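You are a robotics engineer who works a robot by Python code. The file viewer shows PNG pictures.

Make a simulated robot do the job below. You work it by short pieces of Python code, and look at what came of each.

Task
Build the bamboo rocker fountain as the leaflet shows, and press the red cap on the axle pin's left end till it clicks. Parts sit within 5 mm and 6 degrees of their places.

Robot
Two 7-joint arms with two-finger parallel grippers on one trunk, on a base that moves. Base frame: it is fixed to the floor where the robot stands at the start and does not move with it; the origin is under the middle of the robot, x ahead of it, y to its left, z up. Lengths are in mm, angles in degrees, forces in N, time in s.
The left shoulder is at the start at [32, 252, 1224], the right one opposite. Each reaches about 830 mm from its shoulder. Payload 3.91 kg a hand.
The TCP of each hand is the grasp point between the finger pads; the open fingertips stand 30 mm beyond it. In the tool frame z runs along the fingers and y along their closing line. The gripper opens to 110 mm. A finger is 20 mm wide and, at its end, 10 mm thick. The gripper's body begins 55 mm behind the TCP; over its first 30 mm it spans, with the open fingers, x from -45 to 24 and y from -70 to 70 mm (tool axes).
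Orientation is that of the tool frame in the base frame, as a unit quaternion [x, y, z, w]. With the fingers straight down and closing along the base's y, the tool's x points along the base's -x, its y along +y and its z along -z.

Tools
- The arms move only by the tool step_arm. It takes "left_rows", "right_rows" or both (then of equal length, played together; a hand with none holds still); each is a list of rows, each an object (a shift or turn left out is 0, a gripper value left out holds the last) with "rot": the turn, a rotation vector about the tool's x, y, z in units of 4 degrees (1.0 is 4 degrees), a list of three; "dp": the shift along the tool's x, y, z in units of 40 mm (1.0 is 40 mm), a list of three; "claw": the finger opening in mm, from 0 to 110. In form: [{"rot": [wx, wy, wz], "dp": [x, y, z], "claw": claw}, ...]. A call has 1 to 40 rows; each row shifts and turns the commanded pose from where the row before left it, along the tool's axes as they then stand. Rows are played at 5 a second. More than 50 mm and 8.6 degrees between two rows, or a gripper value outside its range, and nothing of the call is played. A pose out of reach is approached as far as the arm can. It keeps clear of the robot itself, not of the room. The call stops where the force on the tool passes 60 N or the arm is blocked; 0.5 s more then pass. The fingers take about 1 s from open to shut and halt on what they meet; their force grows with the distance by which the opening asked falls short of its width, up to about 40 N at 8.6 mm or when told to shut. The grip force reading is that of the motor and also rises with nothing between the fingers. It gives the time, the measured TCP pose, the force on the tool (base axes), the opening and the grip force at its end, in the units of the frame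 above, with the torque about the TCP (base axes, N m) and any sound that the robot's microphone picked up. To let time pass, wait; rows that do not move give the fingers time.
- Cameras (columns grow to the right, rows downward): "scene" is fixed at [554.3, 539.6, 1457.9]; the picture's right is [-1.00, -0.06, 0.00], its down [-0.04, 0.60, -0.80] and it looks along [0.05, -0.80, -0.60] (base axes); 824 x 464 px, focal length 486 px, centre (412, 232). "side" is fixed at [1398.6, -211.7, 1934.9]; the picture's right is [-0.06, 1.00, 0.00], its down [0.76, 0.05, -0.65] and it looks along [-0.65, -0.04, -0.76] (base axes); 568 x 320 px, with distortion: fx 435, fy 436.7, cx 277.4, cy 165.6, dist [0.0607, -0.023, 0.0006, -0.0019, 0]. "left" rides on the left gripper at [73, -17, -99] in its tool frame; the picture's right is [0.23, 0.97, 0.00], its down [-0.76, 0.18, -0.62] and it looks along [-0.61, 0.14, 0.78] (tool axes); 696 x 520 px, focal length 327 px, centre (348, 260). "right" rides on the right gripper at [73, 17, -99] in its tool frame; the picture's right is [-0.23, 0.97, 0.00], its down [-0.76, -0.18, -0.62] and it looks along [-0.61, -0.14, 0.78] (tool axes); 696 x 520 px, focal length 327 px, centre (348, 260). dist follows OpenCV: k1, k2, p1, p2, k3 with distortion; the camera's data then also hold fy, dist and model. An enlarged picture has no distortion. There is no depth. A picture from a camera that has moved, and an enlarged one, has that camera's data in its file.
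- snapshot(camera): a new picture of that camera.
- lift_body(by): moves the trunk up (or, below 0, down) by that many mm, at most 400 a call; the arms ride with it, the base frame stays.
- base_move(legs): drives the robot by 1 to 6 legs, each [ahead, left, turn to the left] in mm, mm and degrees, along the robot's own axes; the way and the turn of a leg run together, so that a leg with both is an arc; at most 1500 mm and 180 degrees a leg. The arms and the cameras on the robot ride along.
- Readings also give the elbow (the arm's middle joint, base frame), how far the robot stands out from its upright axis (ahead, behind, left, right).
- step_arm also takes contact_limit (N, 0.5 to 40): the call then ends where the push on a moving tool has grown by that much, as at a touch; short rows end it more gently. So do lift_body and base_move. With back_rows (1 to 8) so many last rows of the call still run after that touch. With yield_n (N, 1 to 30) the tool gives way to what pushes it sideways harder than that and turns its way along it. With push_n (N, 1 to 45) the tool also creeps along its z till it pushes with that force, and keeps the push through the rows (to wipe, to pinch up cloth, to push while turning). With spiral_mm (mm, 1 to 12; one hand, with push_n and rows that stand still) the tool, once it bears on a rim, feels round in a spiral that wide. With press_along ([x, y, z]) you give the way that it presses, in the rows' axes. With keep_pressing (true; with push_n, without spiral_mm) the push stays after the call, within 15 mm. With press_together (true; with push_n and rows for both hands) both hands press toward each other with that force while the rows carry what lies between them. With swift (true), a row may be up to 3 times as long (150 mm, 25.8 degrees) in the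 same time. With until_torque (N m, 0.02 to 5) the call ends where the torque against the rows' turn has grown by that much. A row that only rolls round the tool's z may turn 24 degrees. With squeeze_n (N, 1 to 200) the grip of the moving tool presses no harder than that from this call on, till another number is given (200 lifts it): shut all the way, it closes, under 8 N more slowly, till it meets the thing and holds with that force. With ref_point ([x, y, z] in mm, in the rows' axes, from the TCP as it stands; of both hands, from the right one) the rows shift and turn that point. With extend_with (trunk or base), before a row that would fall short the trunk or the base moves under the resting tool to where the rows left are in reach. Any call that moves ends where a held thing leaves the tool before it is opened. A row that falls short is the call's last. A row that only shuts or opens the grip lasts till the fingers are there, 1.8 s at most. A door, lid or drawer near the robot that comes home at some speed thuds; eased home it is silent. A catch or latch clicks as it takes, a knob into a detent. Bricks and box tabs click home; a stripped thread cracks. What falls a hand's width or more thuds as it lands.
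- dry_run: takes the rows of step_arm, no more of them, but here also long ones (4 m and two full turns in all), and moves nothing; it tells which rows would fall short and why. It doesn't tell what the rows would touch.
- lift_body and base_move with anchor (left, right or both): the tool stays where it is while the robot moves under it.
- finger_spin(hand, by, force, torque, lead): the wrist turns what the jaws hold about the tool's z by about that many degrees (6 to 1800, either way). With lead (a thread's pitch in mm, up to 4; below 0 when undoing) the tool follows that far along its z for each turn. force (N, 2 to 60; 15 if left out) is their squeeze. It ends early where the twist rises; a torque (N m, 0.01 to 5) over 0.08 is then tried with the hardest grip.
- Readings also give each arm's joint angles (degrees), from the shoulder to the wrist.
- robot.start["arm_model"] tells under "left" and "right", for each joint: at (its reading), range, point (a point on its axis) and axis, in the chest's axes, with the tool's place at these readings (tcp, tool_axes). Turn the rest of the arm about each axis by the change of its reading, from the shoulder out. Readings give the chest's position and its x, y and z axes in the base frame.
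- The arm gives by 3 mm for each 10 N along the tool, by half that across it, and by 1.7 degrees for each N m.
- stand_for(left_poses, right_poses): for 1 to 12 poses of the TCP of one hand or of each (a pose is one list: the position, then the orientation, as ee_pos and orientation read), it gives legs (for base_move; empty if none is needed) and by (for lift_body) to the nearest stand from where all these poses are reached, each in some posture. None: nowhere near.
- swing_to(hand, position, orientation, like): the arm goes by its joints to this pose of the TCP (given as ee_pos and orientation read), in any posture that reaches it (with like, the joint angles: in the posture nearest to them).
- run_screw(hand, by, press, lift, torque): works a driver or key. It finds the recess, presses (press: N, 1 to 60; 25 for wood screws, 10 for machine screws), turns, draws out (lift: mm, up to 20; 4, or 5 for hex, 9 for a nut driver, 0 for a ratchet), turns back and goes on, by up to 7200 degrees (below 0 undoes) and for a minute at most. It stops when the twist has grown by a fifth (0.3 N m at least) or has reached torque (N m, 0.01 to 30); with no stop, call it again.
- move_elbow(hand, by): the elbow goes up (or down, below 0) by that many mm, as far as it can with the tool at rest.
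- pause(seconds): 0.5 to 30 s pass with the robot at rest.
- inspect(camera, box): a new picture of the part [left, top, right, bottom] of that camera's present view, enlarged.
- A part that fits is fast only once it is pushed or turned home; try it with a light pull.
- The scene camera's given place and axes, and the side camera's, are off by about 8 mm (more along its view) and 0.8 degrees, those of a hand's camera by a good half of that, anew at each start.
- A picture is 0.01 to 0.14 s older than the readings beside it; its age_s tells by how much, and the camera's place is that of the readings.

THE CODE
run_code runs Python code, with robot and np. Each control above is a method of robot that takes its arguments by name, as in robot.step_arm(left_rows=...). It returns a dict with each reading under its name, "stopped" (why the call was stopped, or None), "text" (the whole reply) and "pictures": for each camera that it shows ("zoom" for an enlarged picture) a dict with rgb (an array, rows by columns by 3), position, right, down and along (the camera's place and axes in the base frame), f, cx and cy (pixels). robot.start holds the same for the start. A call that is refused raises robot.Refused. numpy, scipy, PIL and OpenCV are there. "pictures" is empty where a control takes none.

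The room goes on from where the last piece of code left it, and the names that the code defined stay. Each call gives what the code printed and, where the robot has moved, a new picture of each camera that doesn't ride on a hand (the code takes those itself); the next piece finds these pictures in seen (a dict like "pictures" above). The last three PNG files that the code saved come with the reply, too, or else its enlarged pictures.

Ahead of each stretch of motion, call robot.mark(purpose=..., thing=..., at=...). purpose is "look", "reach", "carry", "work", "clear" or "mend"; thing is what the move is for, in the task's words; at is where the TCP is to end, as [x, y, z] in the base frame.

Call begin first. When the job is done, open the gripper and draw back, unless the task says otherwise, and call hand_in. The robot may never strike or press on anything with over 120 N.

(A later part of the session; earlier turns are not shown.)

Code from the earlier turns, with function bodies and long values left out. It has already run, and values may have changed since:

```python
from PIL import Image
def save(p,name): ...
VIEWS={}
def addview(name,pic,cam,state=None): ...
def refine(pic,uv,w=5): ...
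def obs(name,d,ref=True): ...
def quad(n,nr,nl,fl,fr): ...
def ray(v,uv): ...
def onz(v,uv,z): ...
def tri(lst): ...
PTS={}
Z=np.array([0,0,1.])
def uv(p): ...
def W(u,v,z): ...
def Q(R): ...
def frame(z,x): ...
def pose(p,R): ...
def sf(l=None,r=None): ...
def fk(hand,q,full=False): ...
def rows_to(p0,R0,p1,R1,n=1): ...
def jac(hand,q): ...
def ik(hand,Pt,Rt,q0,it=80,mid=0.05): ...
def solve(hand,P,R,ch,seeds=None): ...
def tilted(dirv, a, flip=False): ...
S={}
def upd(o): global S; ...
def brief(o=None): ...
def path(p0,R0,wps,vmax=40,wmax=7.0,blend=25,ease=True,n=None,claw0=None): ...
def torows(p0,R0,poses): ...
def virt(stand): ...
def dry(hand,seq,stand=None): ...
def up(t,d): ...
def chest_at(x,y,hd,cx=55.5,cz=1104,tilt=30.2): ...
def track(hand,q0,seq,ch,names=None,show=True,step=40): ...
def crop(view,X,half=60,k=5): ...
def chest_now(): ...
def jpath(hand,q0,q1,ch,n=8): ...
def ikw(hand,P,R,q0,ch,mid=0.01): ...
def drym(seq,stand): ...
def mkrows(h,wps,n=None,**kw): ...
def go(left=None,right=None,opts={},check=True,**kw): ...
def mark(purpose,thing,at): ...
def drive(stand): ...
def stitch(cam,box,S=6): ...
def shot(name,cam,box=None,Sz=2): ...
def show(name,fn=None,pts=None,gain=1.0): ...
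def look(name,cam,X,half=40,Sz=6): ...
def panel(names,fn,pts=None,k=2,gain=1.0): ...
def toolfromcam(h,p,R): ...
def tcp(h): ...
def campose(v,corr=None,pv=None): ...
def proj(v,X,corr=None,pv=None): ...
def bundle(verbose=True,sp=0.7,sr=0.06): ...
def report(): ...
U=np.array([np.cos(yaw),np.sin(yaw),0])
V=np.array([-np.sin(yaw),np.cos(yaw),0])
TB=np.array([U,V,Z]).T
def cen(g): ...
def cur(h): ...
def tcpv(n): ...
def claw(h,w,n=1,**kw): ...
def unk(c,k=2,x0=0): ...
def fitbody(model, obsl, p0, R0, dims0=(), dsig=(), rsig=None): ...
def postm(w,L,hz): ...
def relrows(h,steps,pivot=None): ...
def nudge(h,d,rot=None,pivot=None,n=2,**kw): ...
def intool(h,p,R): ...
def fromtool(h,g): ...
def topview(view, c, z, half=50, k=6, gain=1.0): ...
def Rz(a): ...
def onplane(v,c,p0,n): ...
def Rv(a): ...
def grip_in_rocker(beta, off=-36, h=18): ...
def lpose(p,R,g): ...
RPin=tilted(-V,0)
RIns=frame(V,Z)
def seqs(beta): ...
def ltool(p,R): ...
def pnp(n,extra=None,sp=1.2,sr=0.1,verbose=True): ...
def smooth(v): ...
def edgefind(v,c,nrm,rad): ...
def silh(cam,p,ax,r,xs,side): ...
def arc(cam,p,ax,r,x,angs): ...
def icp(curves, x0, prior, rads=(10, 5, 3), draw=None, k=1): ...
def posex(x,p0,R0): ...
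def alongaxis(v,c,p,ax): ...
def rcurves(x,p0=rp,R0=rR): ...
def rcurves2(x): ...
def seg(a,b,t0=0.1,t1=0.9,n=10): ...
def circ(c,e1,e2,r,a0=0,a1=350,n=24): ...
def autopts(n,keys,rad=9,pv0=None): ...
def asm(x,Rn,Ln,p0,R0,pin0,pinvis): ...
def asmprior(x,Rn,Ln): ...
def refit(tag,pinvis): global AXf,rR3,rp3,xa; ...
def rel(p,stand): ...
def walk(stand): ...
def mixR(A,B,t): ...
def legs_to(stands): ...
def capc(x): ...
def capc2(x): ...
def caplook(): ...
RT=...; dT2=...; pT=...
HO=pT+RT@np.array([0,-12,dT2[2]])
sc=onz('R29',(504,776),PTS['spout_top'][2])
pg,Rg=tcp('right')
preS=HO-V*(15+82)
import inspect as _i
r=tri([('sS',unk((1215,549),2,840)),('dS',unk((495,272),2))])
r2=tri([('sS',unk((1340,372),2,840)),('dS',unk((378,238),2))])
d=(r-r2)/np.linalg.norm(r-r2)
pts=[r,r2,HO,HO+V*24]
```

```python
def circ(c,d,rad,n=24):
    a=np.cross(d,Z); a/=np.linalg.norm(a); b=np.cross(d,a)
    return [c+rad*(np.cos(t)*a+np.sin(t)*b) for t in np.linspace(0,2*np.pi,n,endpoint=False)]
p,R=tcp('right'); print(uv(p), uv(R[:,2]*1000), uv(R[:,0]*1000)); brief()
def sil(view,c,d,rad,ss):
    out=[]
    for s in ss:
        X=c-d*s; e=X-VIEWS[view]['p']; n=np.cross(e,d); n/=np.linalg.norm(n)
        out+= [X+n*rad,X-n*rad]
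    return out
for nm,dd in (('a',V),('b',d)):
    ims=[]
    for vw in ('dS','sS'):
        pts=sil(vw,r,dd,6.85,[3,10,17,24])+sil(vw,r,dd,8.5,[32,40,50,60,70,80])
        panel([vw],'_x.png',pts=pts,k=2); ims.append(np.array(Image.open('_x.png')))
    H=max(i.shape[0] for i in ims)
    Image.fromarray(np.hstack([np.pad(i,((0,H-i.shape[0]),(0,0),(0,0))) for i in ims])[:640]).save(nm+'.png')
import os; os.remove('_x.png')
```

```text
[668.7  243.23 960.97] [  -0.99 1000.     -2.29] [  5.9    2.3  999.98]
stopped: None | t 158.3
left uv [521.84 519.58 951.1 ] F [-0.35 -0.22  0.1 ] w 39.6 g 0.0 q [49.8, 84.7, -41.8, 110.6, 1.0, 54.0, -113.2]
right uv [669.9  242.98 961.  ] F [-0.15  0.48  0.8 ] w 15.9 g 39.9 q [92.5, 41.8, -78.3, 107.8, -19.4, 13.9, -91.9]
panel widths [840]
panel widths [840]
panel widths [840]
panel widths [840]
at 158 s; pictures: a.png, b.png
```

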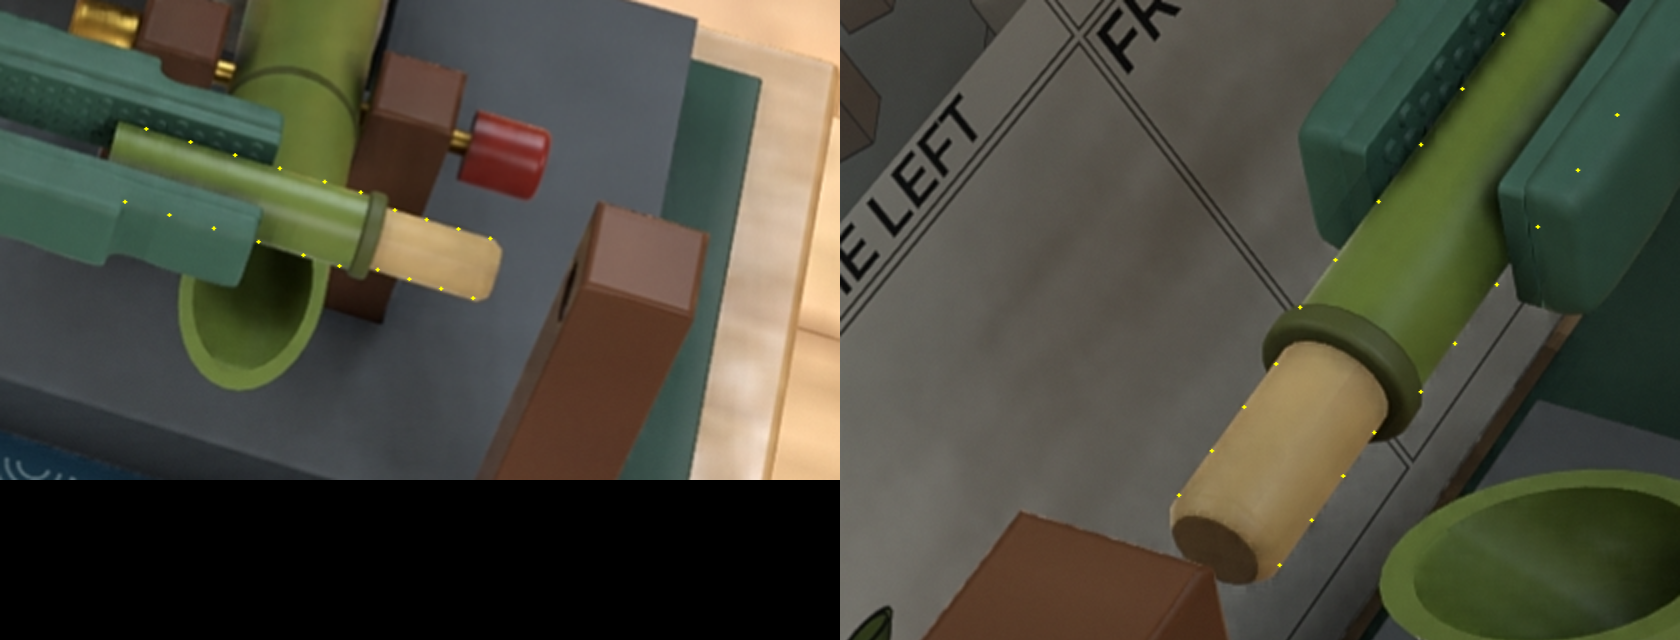

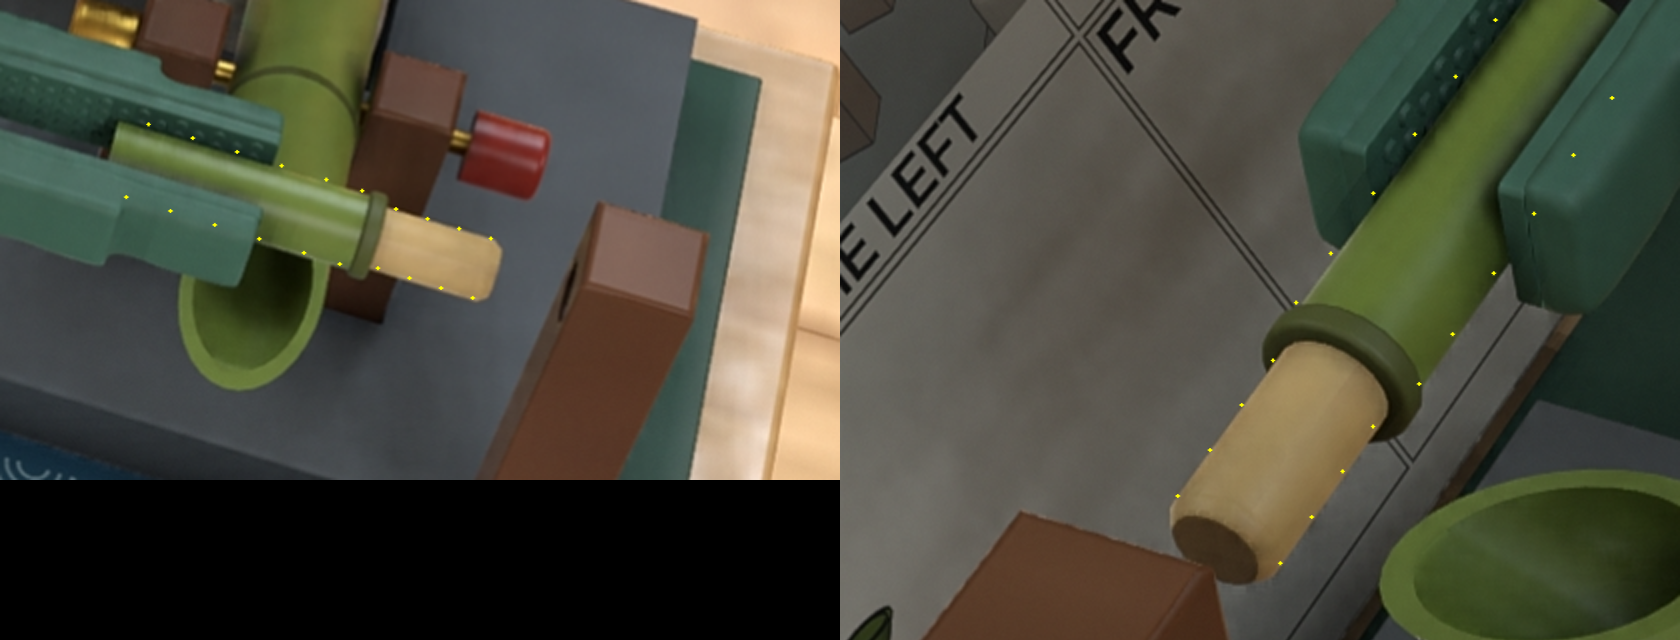

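```python
p,R=tcp('right')
corr=U*(-0.5)+Z*0.4
mark('carry','spout',p+V*42+corr)
steps=[(V*5+corr/2,None)]*2+[(V*3,None)]*11
o=upd(robot.step_arm(right_rows=relrows('right',steps),contact_limit=4)); brief(); print(o.get('heard'))
X=HO-V*20
look('dS2','side',X,(36,22)); look('sS2','scene',X,(45,45))
panel(['dS2','sS2'],'p.png',k=2)
```

```text
stopped: stopped in row 8 (right hand): the force on the tool changed by as much as was asked; the commanded pose now lies on the row's line, as far along as the tool got | t 160.5
left uv [521.77 519.46 951.2 ] F [-0.55  1.08  0.6 ] w 39.6 g 0.1 q [49.8, 84.7, -41.8, 110.6, 1.0, 54.0, -113.2]
right uv [667.62 266.39 959.7 ] F [ 0.16 -2.15  2.4 ] w 15.9 g 40.1 q [92.9, 38.2, -78.8, 105.7, -20.2, 12.4, -91.5]
None
panel widths [864, 1080]
at 160 s; pictures: scene, side, p.png
```

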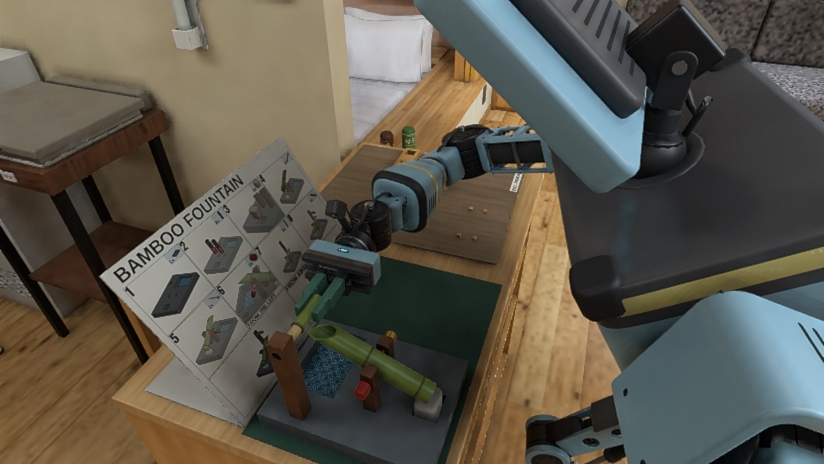

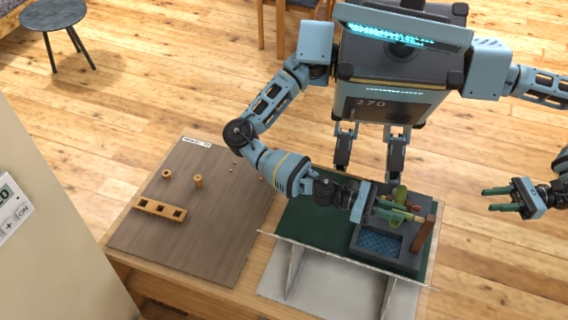

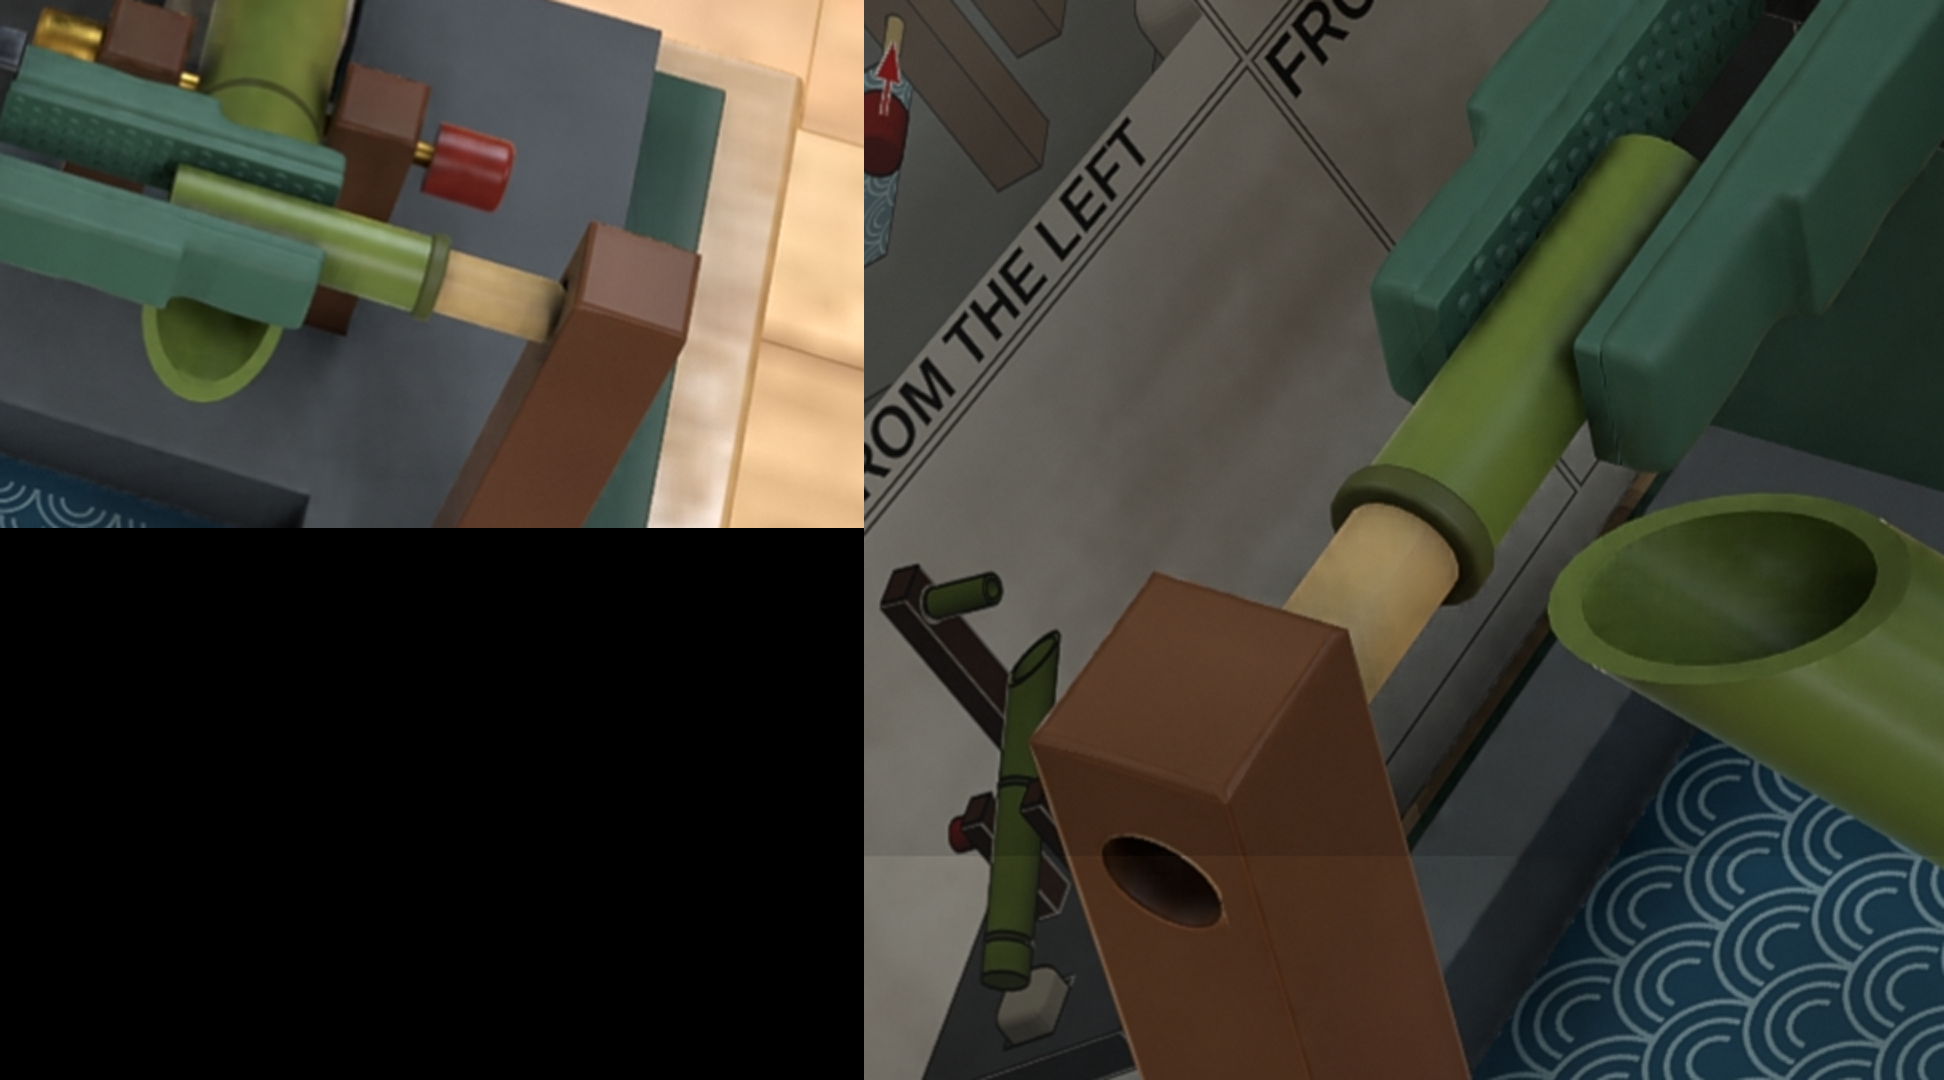

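```python
p2,R2=tcp('right'); print(uv(p2),uv(R2[:,2]*1000),uv(R2[:,0]*1000), 'moved',uv(p2-p))
print({k:S[k] for k in S if 'torque' in k})
rj=tri([('sS2',unk((1405,545),2,864)),('dS2',unk((440,278),2))]); print(uv(rj))
# post top corners now and before
def corners(vs,vd,cs,cd,x0):
    return [uv(tri([(vs,unk(a,2,x0)),(vd,unk(b,2))])) for a,b in zip(cs,cd)]
now=corners('sS2','dS2',[(1155,572),(1348,630),(1227,800),(1032,742)],[(578,305),(594,222),(701,256),(686,338)],864)
bef=corners('sS','dS',[(1021,512),(1214,568),(1090,734),(898,675)],[(584,285),(601,202),(709,234),(693,316)],840)
for a,b in zip(now,bef): print(a,b,a-b)
tipnow=r+(p2-p)
shot('R31','right',[290,130,500,330],6)
ims=[]
for vw in ('dS2','sS2'):
    pts=sil(vw,tipnow,V,6.85,[3,10,17,24])+sil(vw,tipnow,V,8.5,[32,40,50,60,70,80])+[HO,HO+V*24]
    panel([vw],'_x.png',pts=pts,k=2); ims.append(np.array(Image.open('_x.png')))
H=max(i.shape[0] for i in ims)
Image.fromarray(np.hstack([np.pad(i,((0,H-i.shape[0]),(0,0),(0,0))) for i in ims])).save('a.png'); os.remove('_x.png')
panel(['R31'],'b.png',k=1,gain=1.3)
```

```text
[667.66 265.77 960.27] [  0.44 999.99   3.58] [  6.68  -3.58 999.97] moved [-1.04 22.54 -0.7 ]
{'left_ft_torque': [-0.02, -0.01, 0.03], 'right_ft_torque': [0.17, -0.07, 0.01]}
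[668.57 320.7  958.57]
[679.85 347.46 978.52] [679.62 341.27 977.82] [0.23 6.19 0.7 ]
[656.43 347.27 978.08] [656.11 341.1  977.52] [0.31 6.17 0.55]
[656.63 370.52 977.29] [656.41 364.6  977.45] [ 0.22  5.91 -0.16]
[679.62 370.75 977.6 ] [679.41 364.63 977.72] [ 0.21  6.12 -0.11]
panel widths [864]
panel widths [1080]
panel widths [1260]
at 160 s; pictures: a.png, b.png
```

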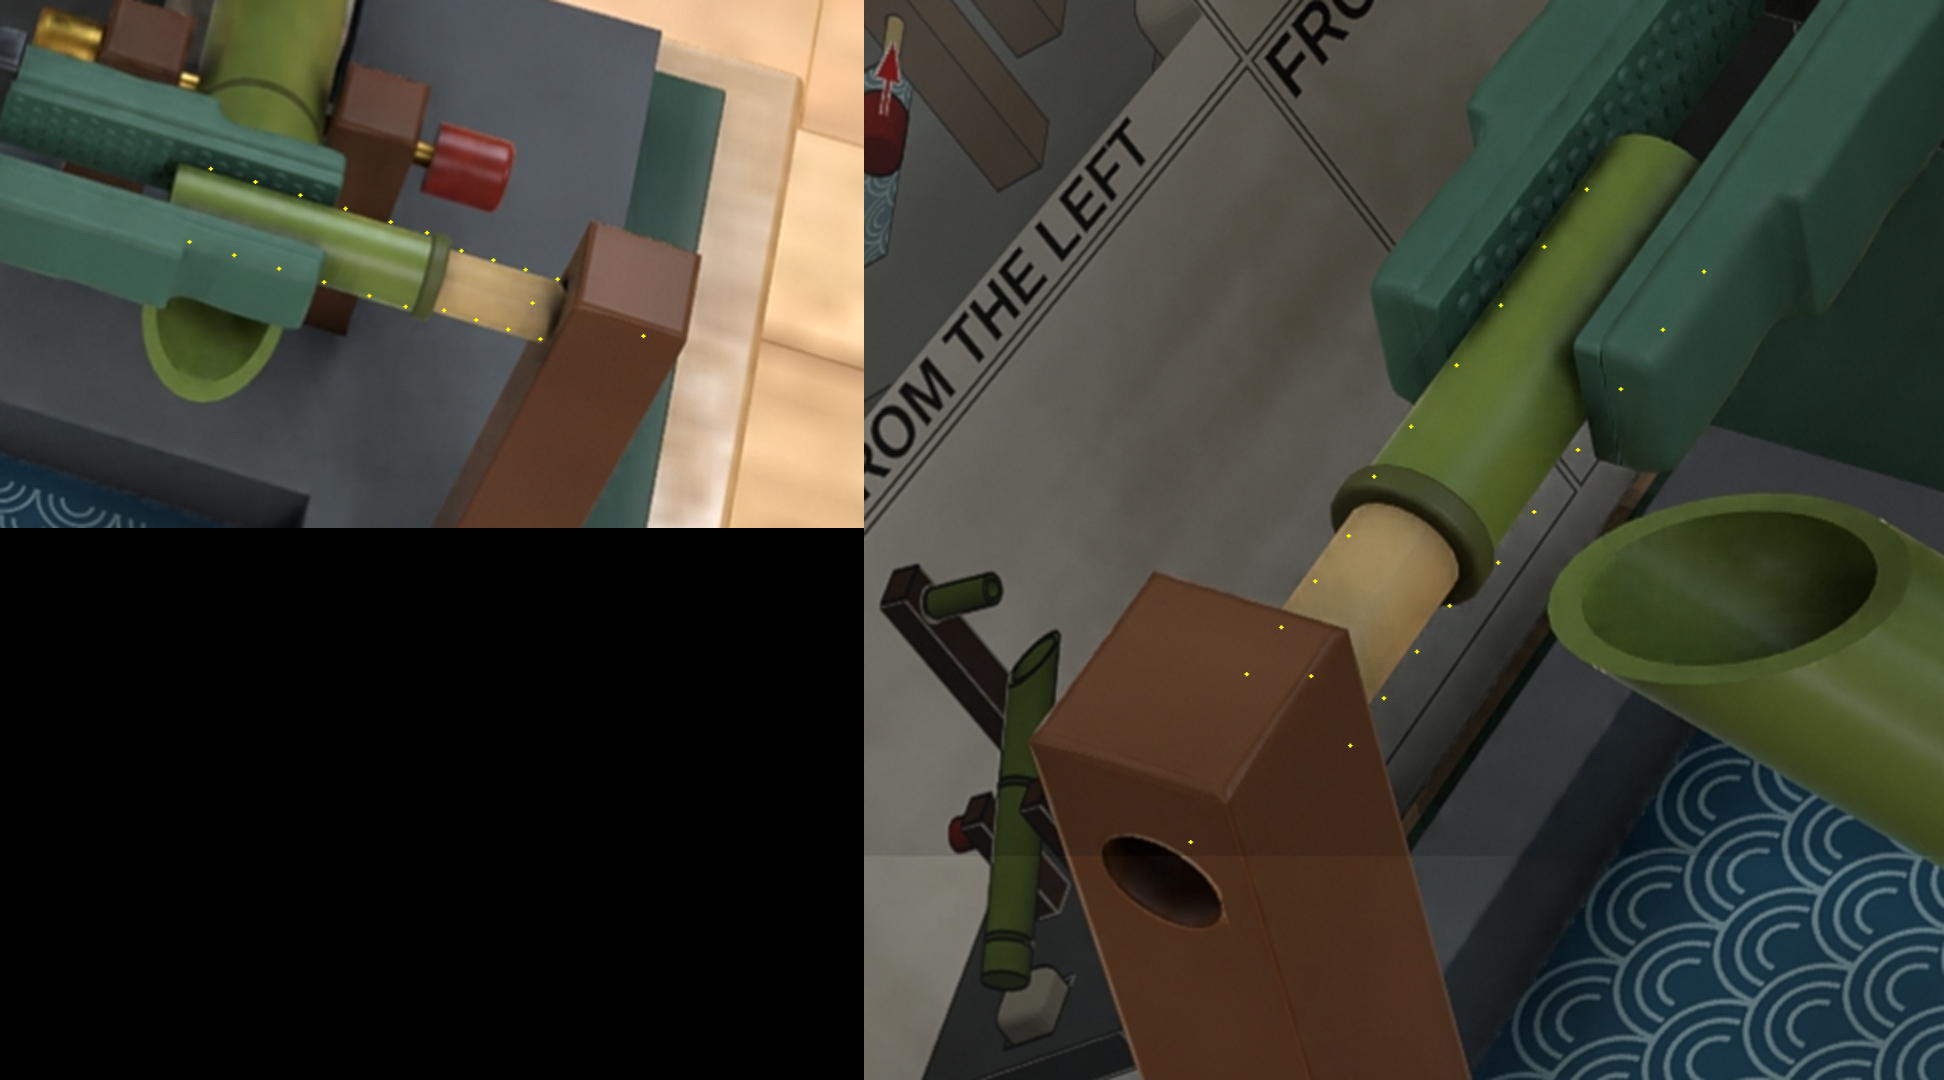

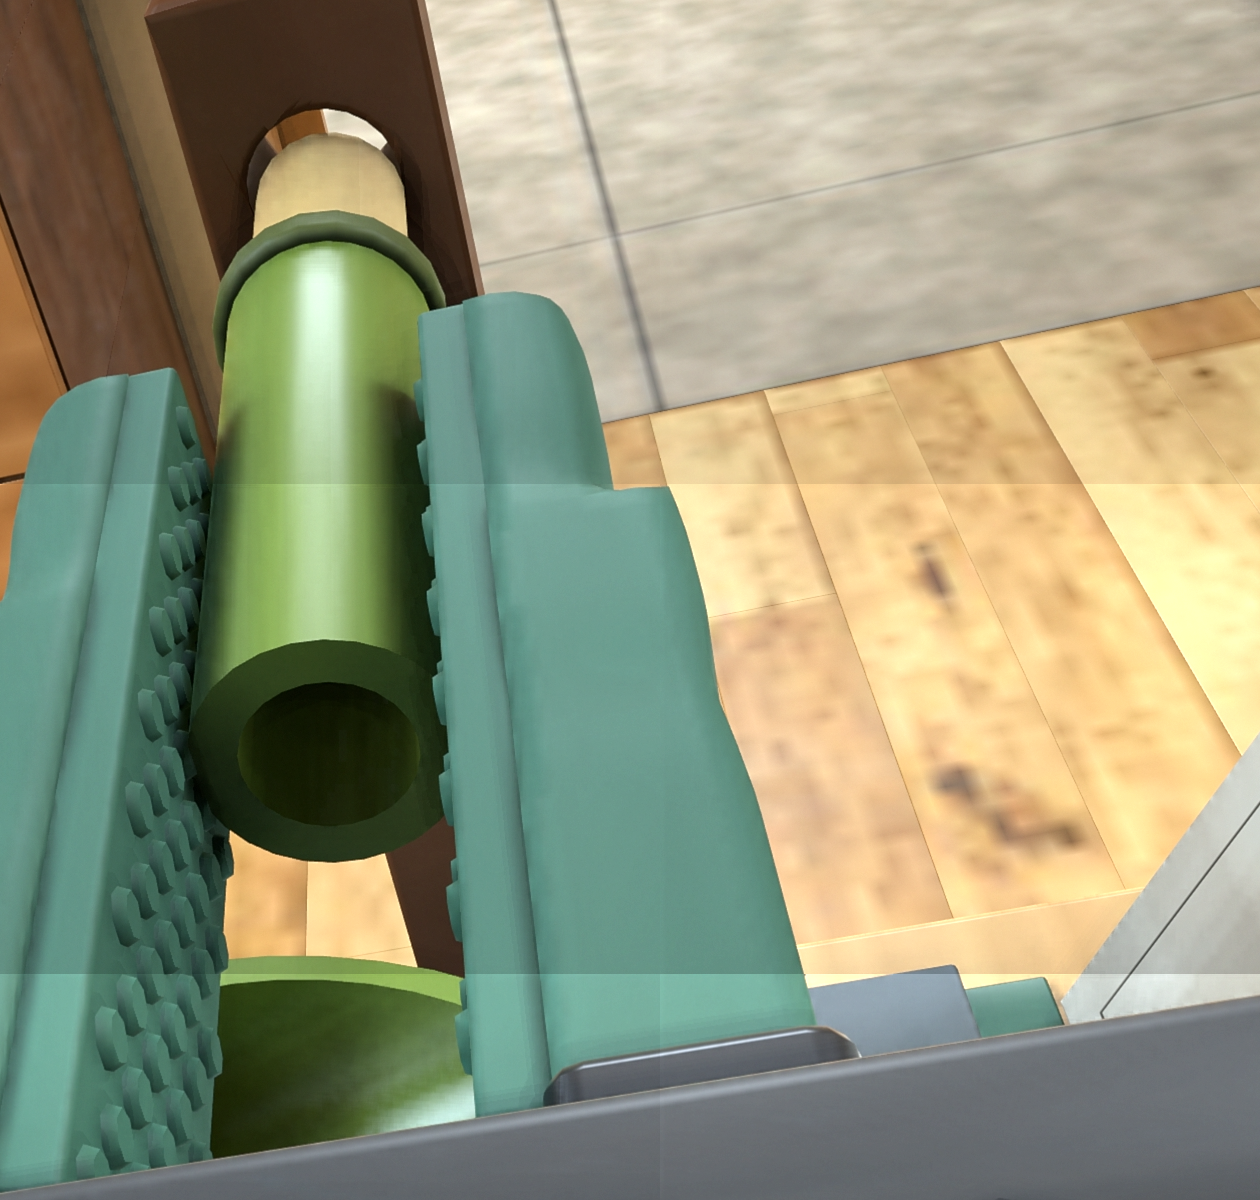

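```python
p,R=tcp('right')
mark('carry','spout',p+V*20+Z*2)
steps=[(Z*1.0,None),(Z*1.0,None),(V*1.0,None),(V*2.0,None),(V*2.0,None),(V*2.0,None)]
o=upd(robot.step_arm(right_rows=relrows('right',steps),contact_limit=4)); brief(); print(o.get('heard'),uv(np.array(S['right_ft_torque'])*100)/100)
X=HO-V*20
look('dS3','side',X,(36,22)); look('sS3','scene',X,(45,45))
shot('R32','right',[280,110,380,200],6)
panel(['dS3','sS3'],'p.png',k=2); panel(['R32'],'b.png',k=1,gain=1.3)
```

```text
stopped: None | t 162.2
left uv [521.9  519.71 951.1 ] F [-0.03  0.1   0.4 ] w 39.6 g 0.1 q [49.8, 84.7, -41.8, 110.6, 1.0, 54.0, -113.2]
right uv [669.28 273.73 961.9 ] F [-0.07 -0.13 -0.3 ] w 15.9 g 39.7 q [94.1, 37.2, -79.7, 105.1, -20.3, 11.8, -90.8]
None [ 0.02 -0.02  0.  ]
panel widths [864, 1080]
panel widths [600]
at 162 s; pictures: scene, side, p.png, b.png
```

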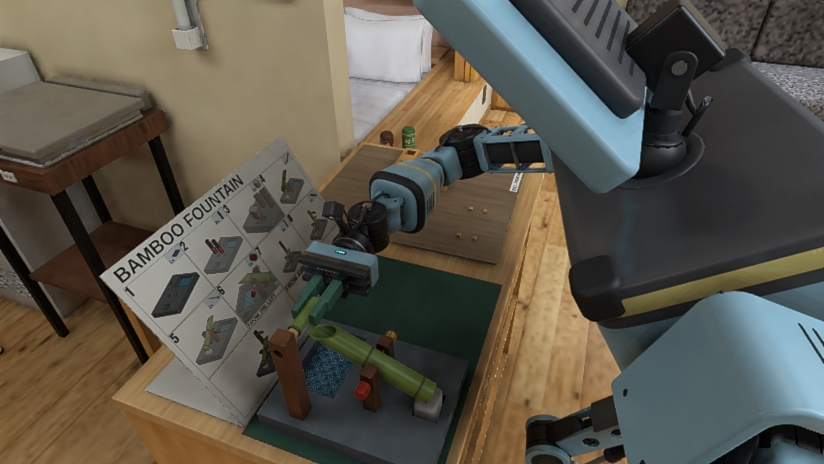

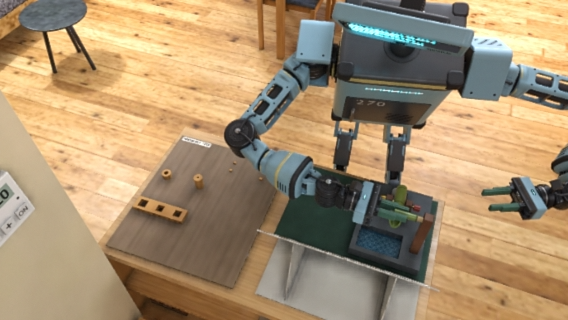

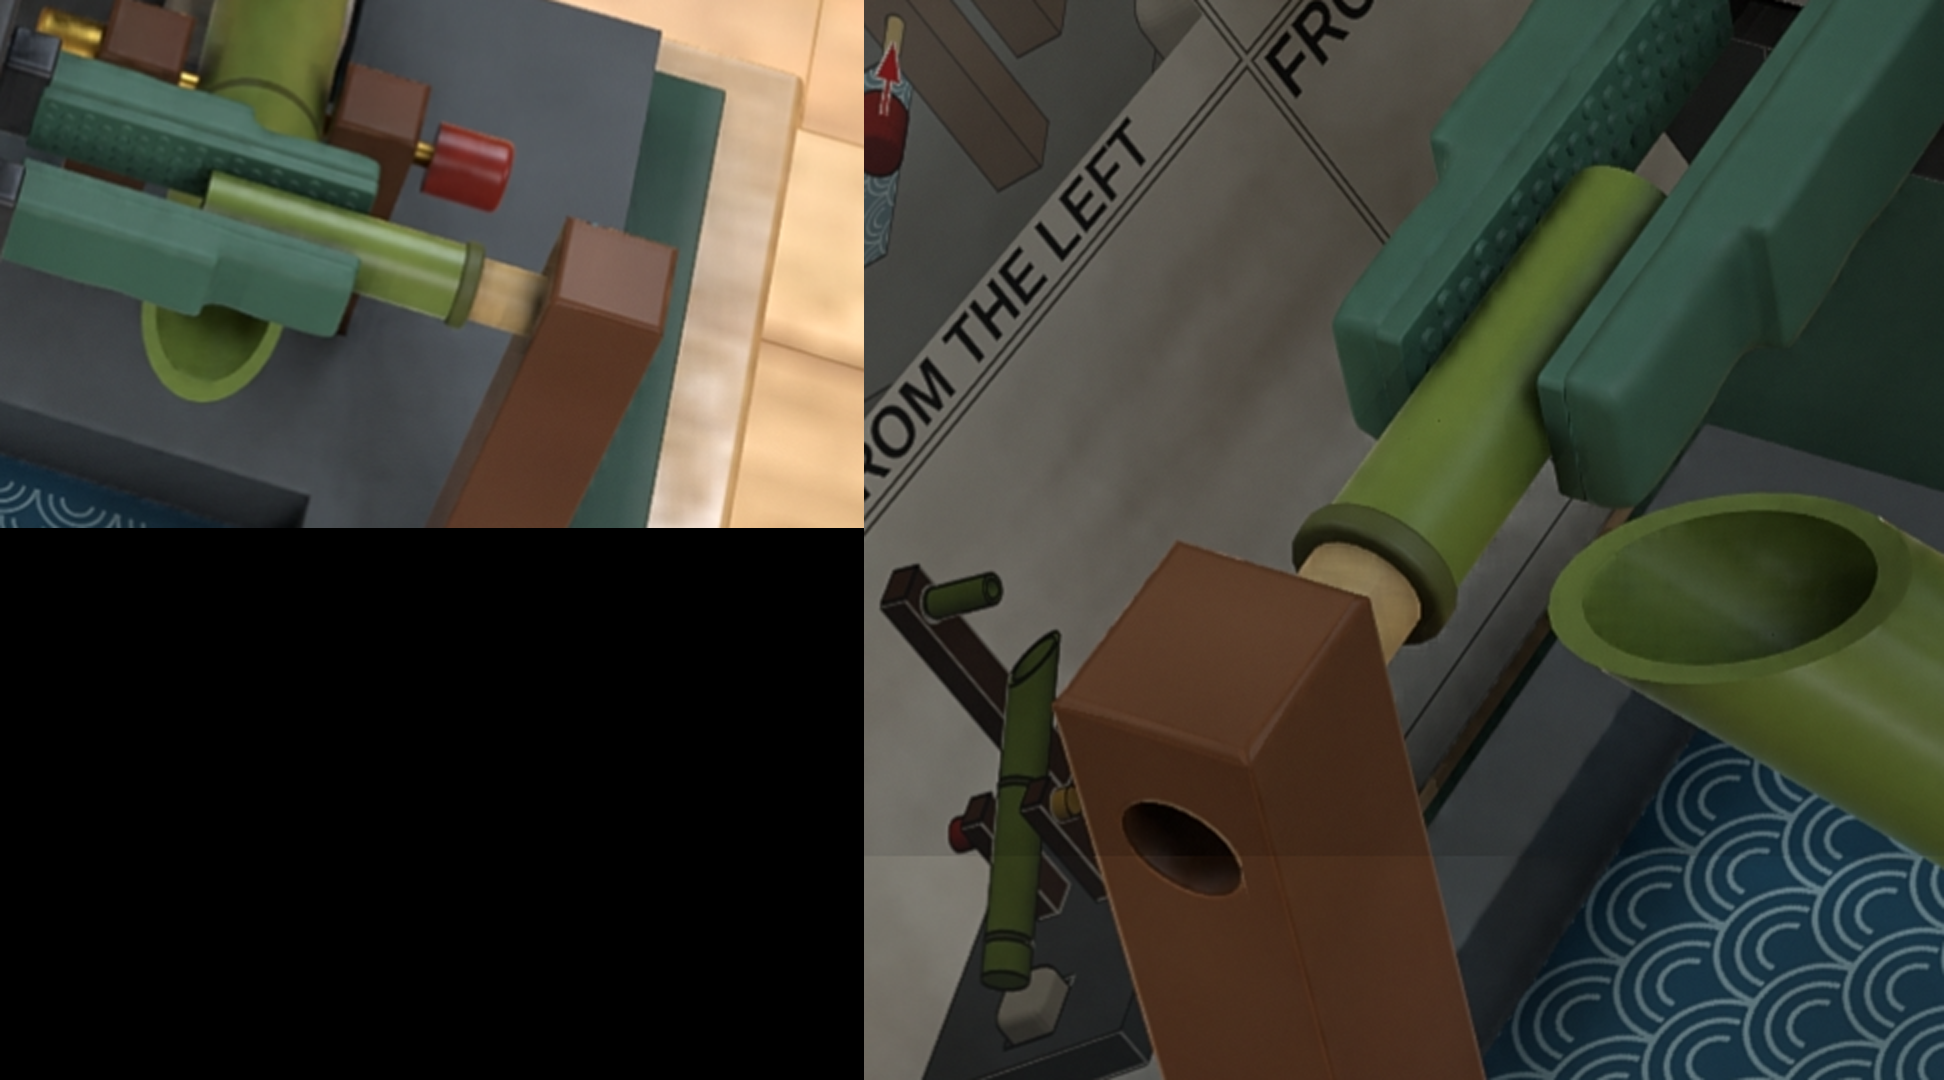

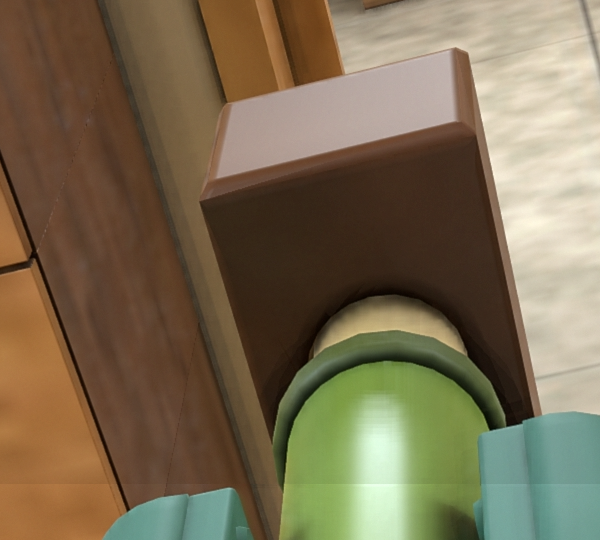

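```python
rj=tri([('sS3',unk((1367,583),2,864)),('dS3',unk((474,287),2))]); print(uv(rj))
now=corners('sS3','dS3',[(1178,542),(1369,598),(1249,766),(1055,707)],[(552,299),(568,217),(678,250),(661,333)],864)
for a in now: print(a)
gap=(now[0][1]+now[1][1])/2-0.3-uv(rj)[1]; print('gap',gap)
p,R=tcp('right')
D=gap+1.5
mark('carry','spout',p+V*D)
steps=[(V*D/7,None)]*7
o=upd(robot.step_arm(right_rows=relrows('right',steps),contact_limit=4)); brief(); print(o.get('heard'),uv(np.array(S['right_ft_torque'])*100)/100)
look('dS4','side',X,(36,22)); look('sS4','scene',X,(45,45))
shot('R33','right',[280,110,380,200],6)
panel(['dS4','sS4'],'p.png',k=2); panel(['R33'],'b.png',k=1,gain=1.3)
```

```text
[669.03 327.88 959.68]
[680.1  342.3  977.99]
[656.88 342.04 977.54]
[656.87 365.75 977.24]
[680.12 365.69 977.35]
gap 13.996613204237974
stopped: None | t 163.9
left uv [521.9  519.71 951.  ] F [ 0.41  0.03 -0.6 ] w 39.6 g 0.1 q [49.8, 84.7, -41.8, 110.6, 1.0, 54.0, -113.2]
right uv [667.88 290.07 961.5 ] F [-0.35  0.1  -0.5 ] w 15.9 g 40.2 q [94.6, 34.6, -80.3, 103.6, -20.8, 10.6, -90.4]
None [-0.02 -0.01  0.02]
panel widths [864, 1080]
panel widths [600]
at 164 s; pictures: scene, side, p.png, b.png
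```

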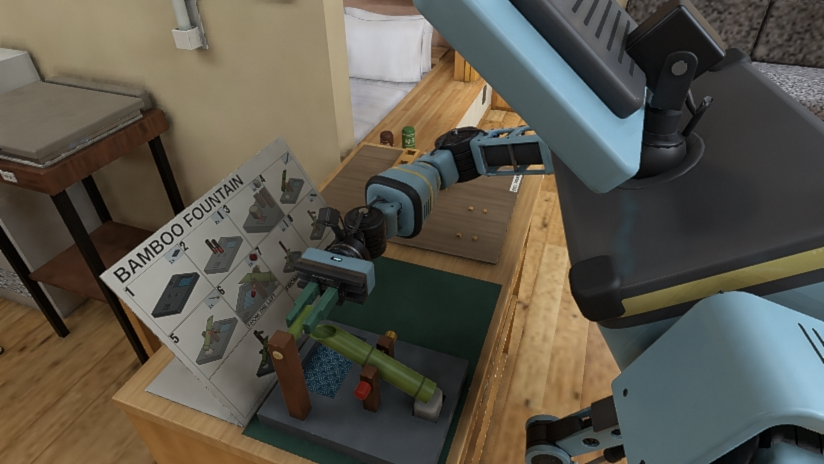

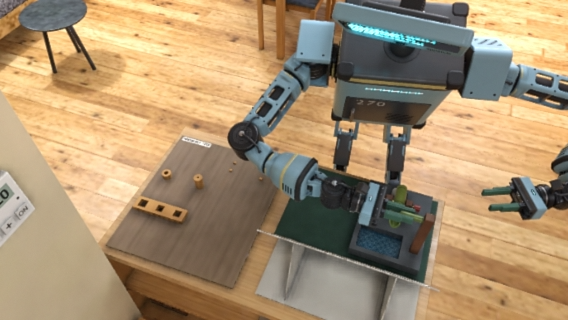

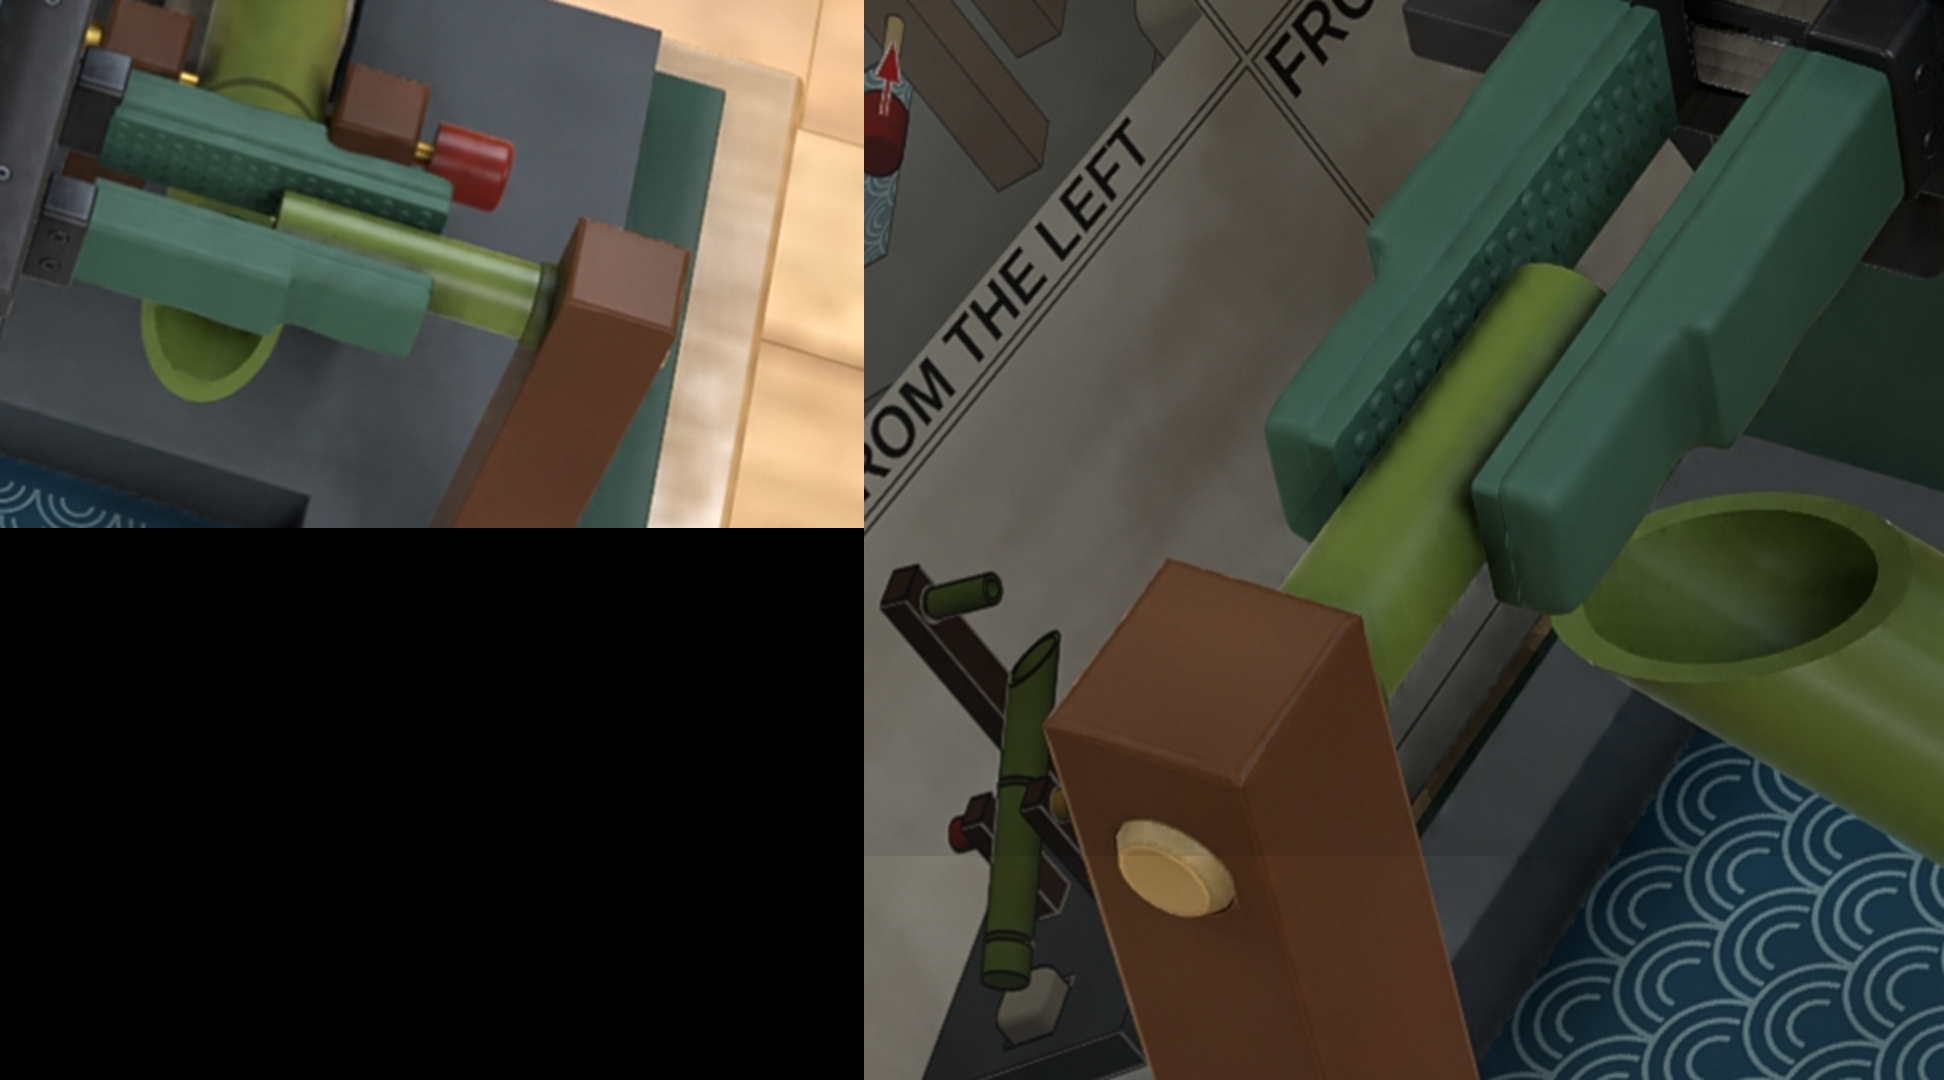

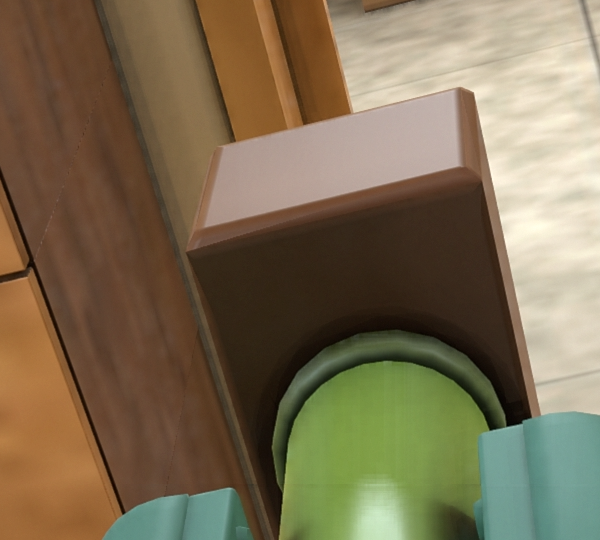

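```python
p,R=tcp('right')
pe=p-V*140+Z*70-U*30
mark('clear','spout',pe)
claw('right',40); brief()
go(right=[(p-V*55+Z*2,R,40),(pe,R,40)],vmax=130); brief(); print(S.get('heard'))
look('dE','side',W(620,290,880),(60,60),4); look('sE','scene',W(600,290,880),(120,95),4)
panel(['dE'],'a.png',k=2,gain=1.2); panel(['sE'],'b.png',k=2,gain=1.4)
```

```text
stopped: None | t 164.5
left uv [521.9  519.71 951.  ] F [-0.23 -0.28  0.3 ] w 39.6 g 0.0 q [49.8, 84.7, -41.8, 110.6, 1.0, 54.0, -113.2]
right uv [667.98 290.1  961.4 ] F [ 0.57 -0.13  0.2 ] w 39.9 g 0.0 q [94.6, 34.6, -80.4, 103.6, -20.8, 10.6, -90.4]
Traceback (most recent call last):
  File "code97", line 5, in <module>
    go(right=[(p-V*55+Z*2,R,40),(pe,R,40)],vmax=130); brief(); print(S.get('heard'))
    ~~^^^^^^^^^^^^^^^^^^^^^^^^^^^^^^^^^^^^^^^^^^^^^^
  File "code19", line 14, in go
    o=upd(robot.step_arm(**rows,**opts)); return o
          ~~~~~~~~~~~~~~^^^^^^^^^^^^^^^
Refused: row 2 steps farther than a row can; nothing moved
at 165 s; pictures: scene, side
```

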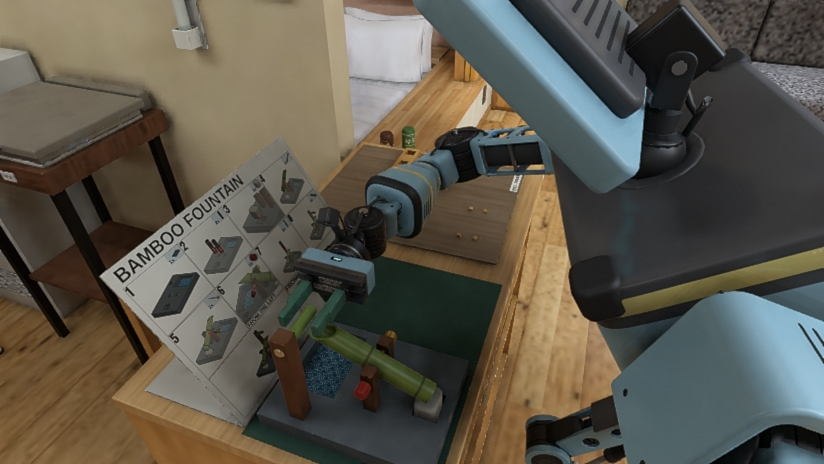

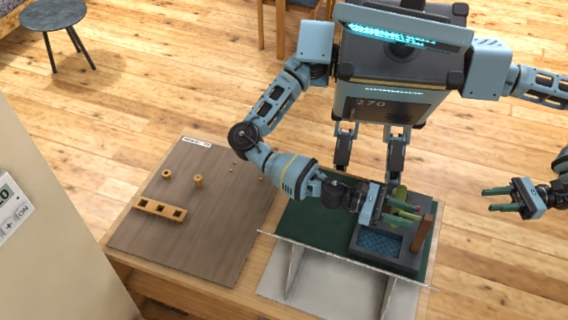

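```python
p,R=tcp('right')
mark('clear','spout',pe)
go(right=[(p-V*60+Z*2,R,40),(pe,R,40)],vmax=26); brief(); print(S.get('heard'))
look('dE','side',W(620,290,880),(60,60),4); look('sE','scene',W(600,290,880),(120,95),4)
panel(['dE'],'a.png',k=2,gain=1.2); panel(['sE'],'b.png',k=2,gain=1.4)
```

```text
stopped: None | t 167.1
left uv [522.   519.74 951.  ] F [ 0.78 -0.49 -0.6 ] w 39.6 g 0.1 q [49.8, 84.7, -41.8, 110.6, 1.0, 54.0, -113.2]
right uv [ 637.83  147.85 1031.7 ] F [-0.11 -1.29  0.9 ] w 39.9 g 0.1 q [97.0, 61.1, -74.6, 123.7, -18.4, 17.1, -83.0]
None
panel widths [960]
panel widths [1920]
at 167 s; pictures: scene, side, a.png, b.png
```

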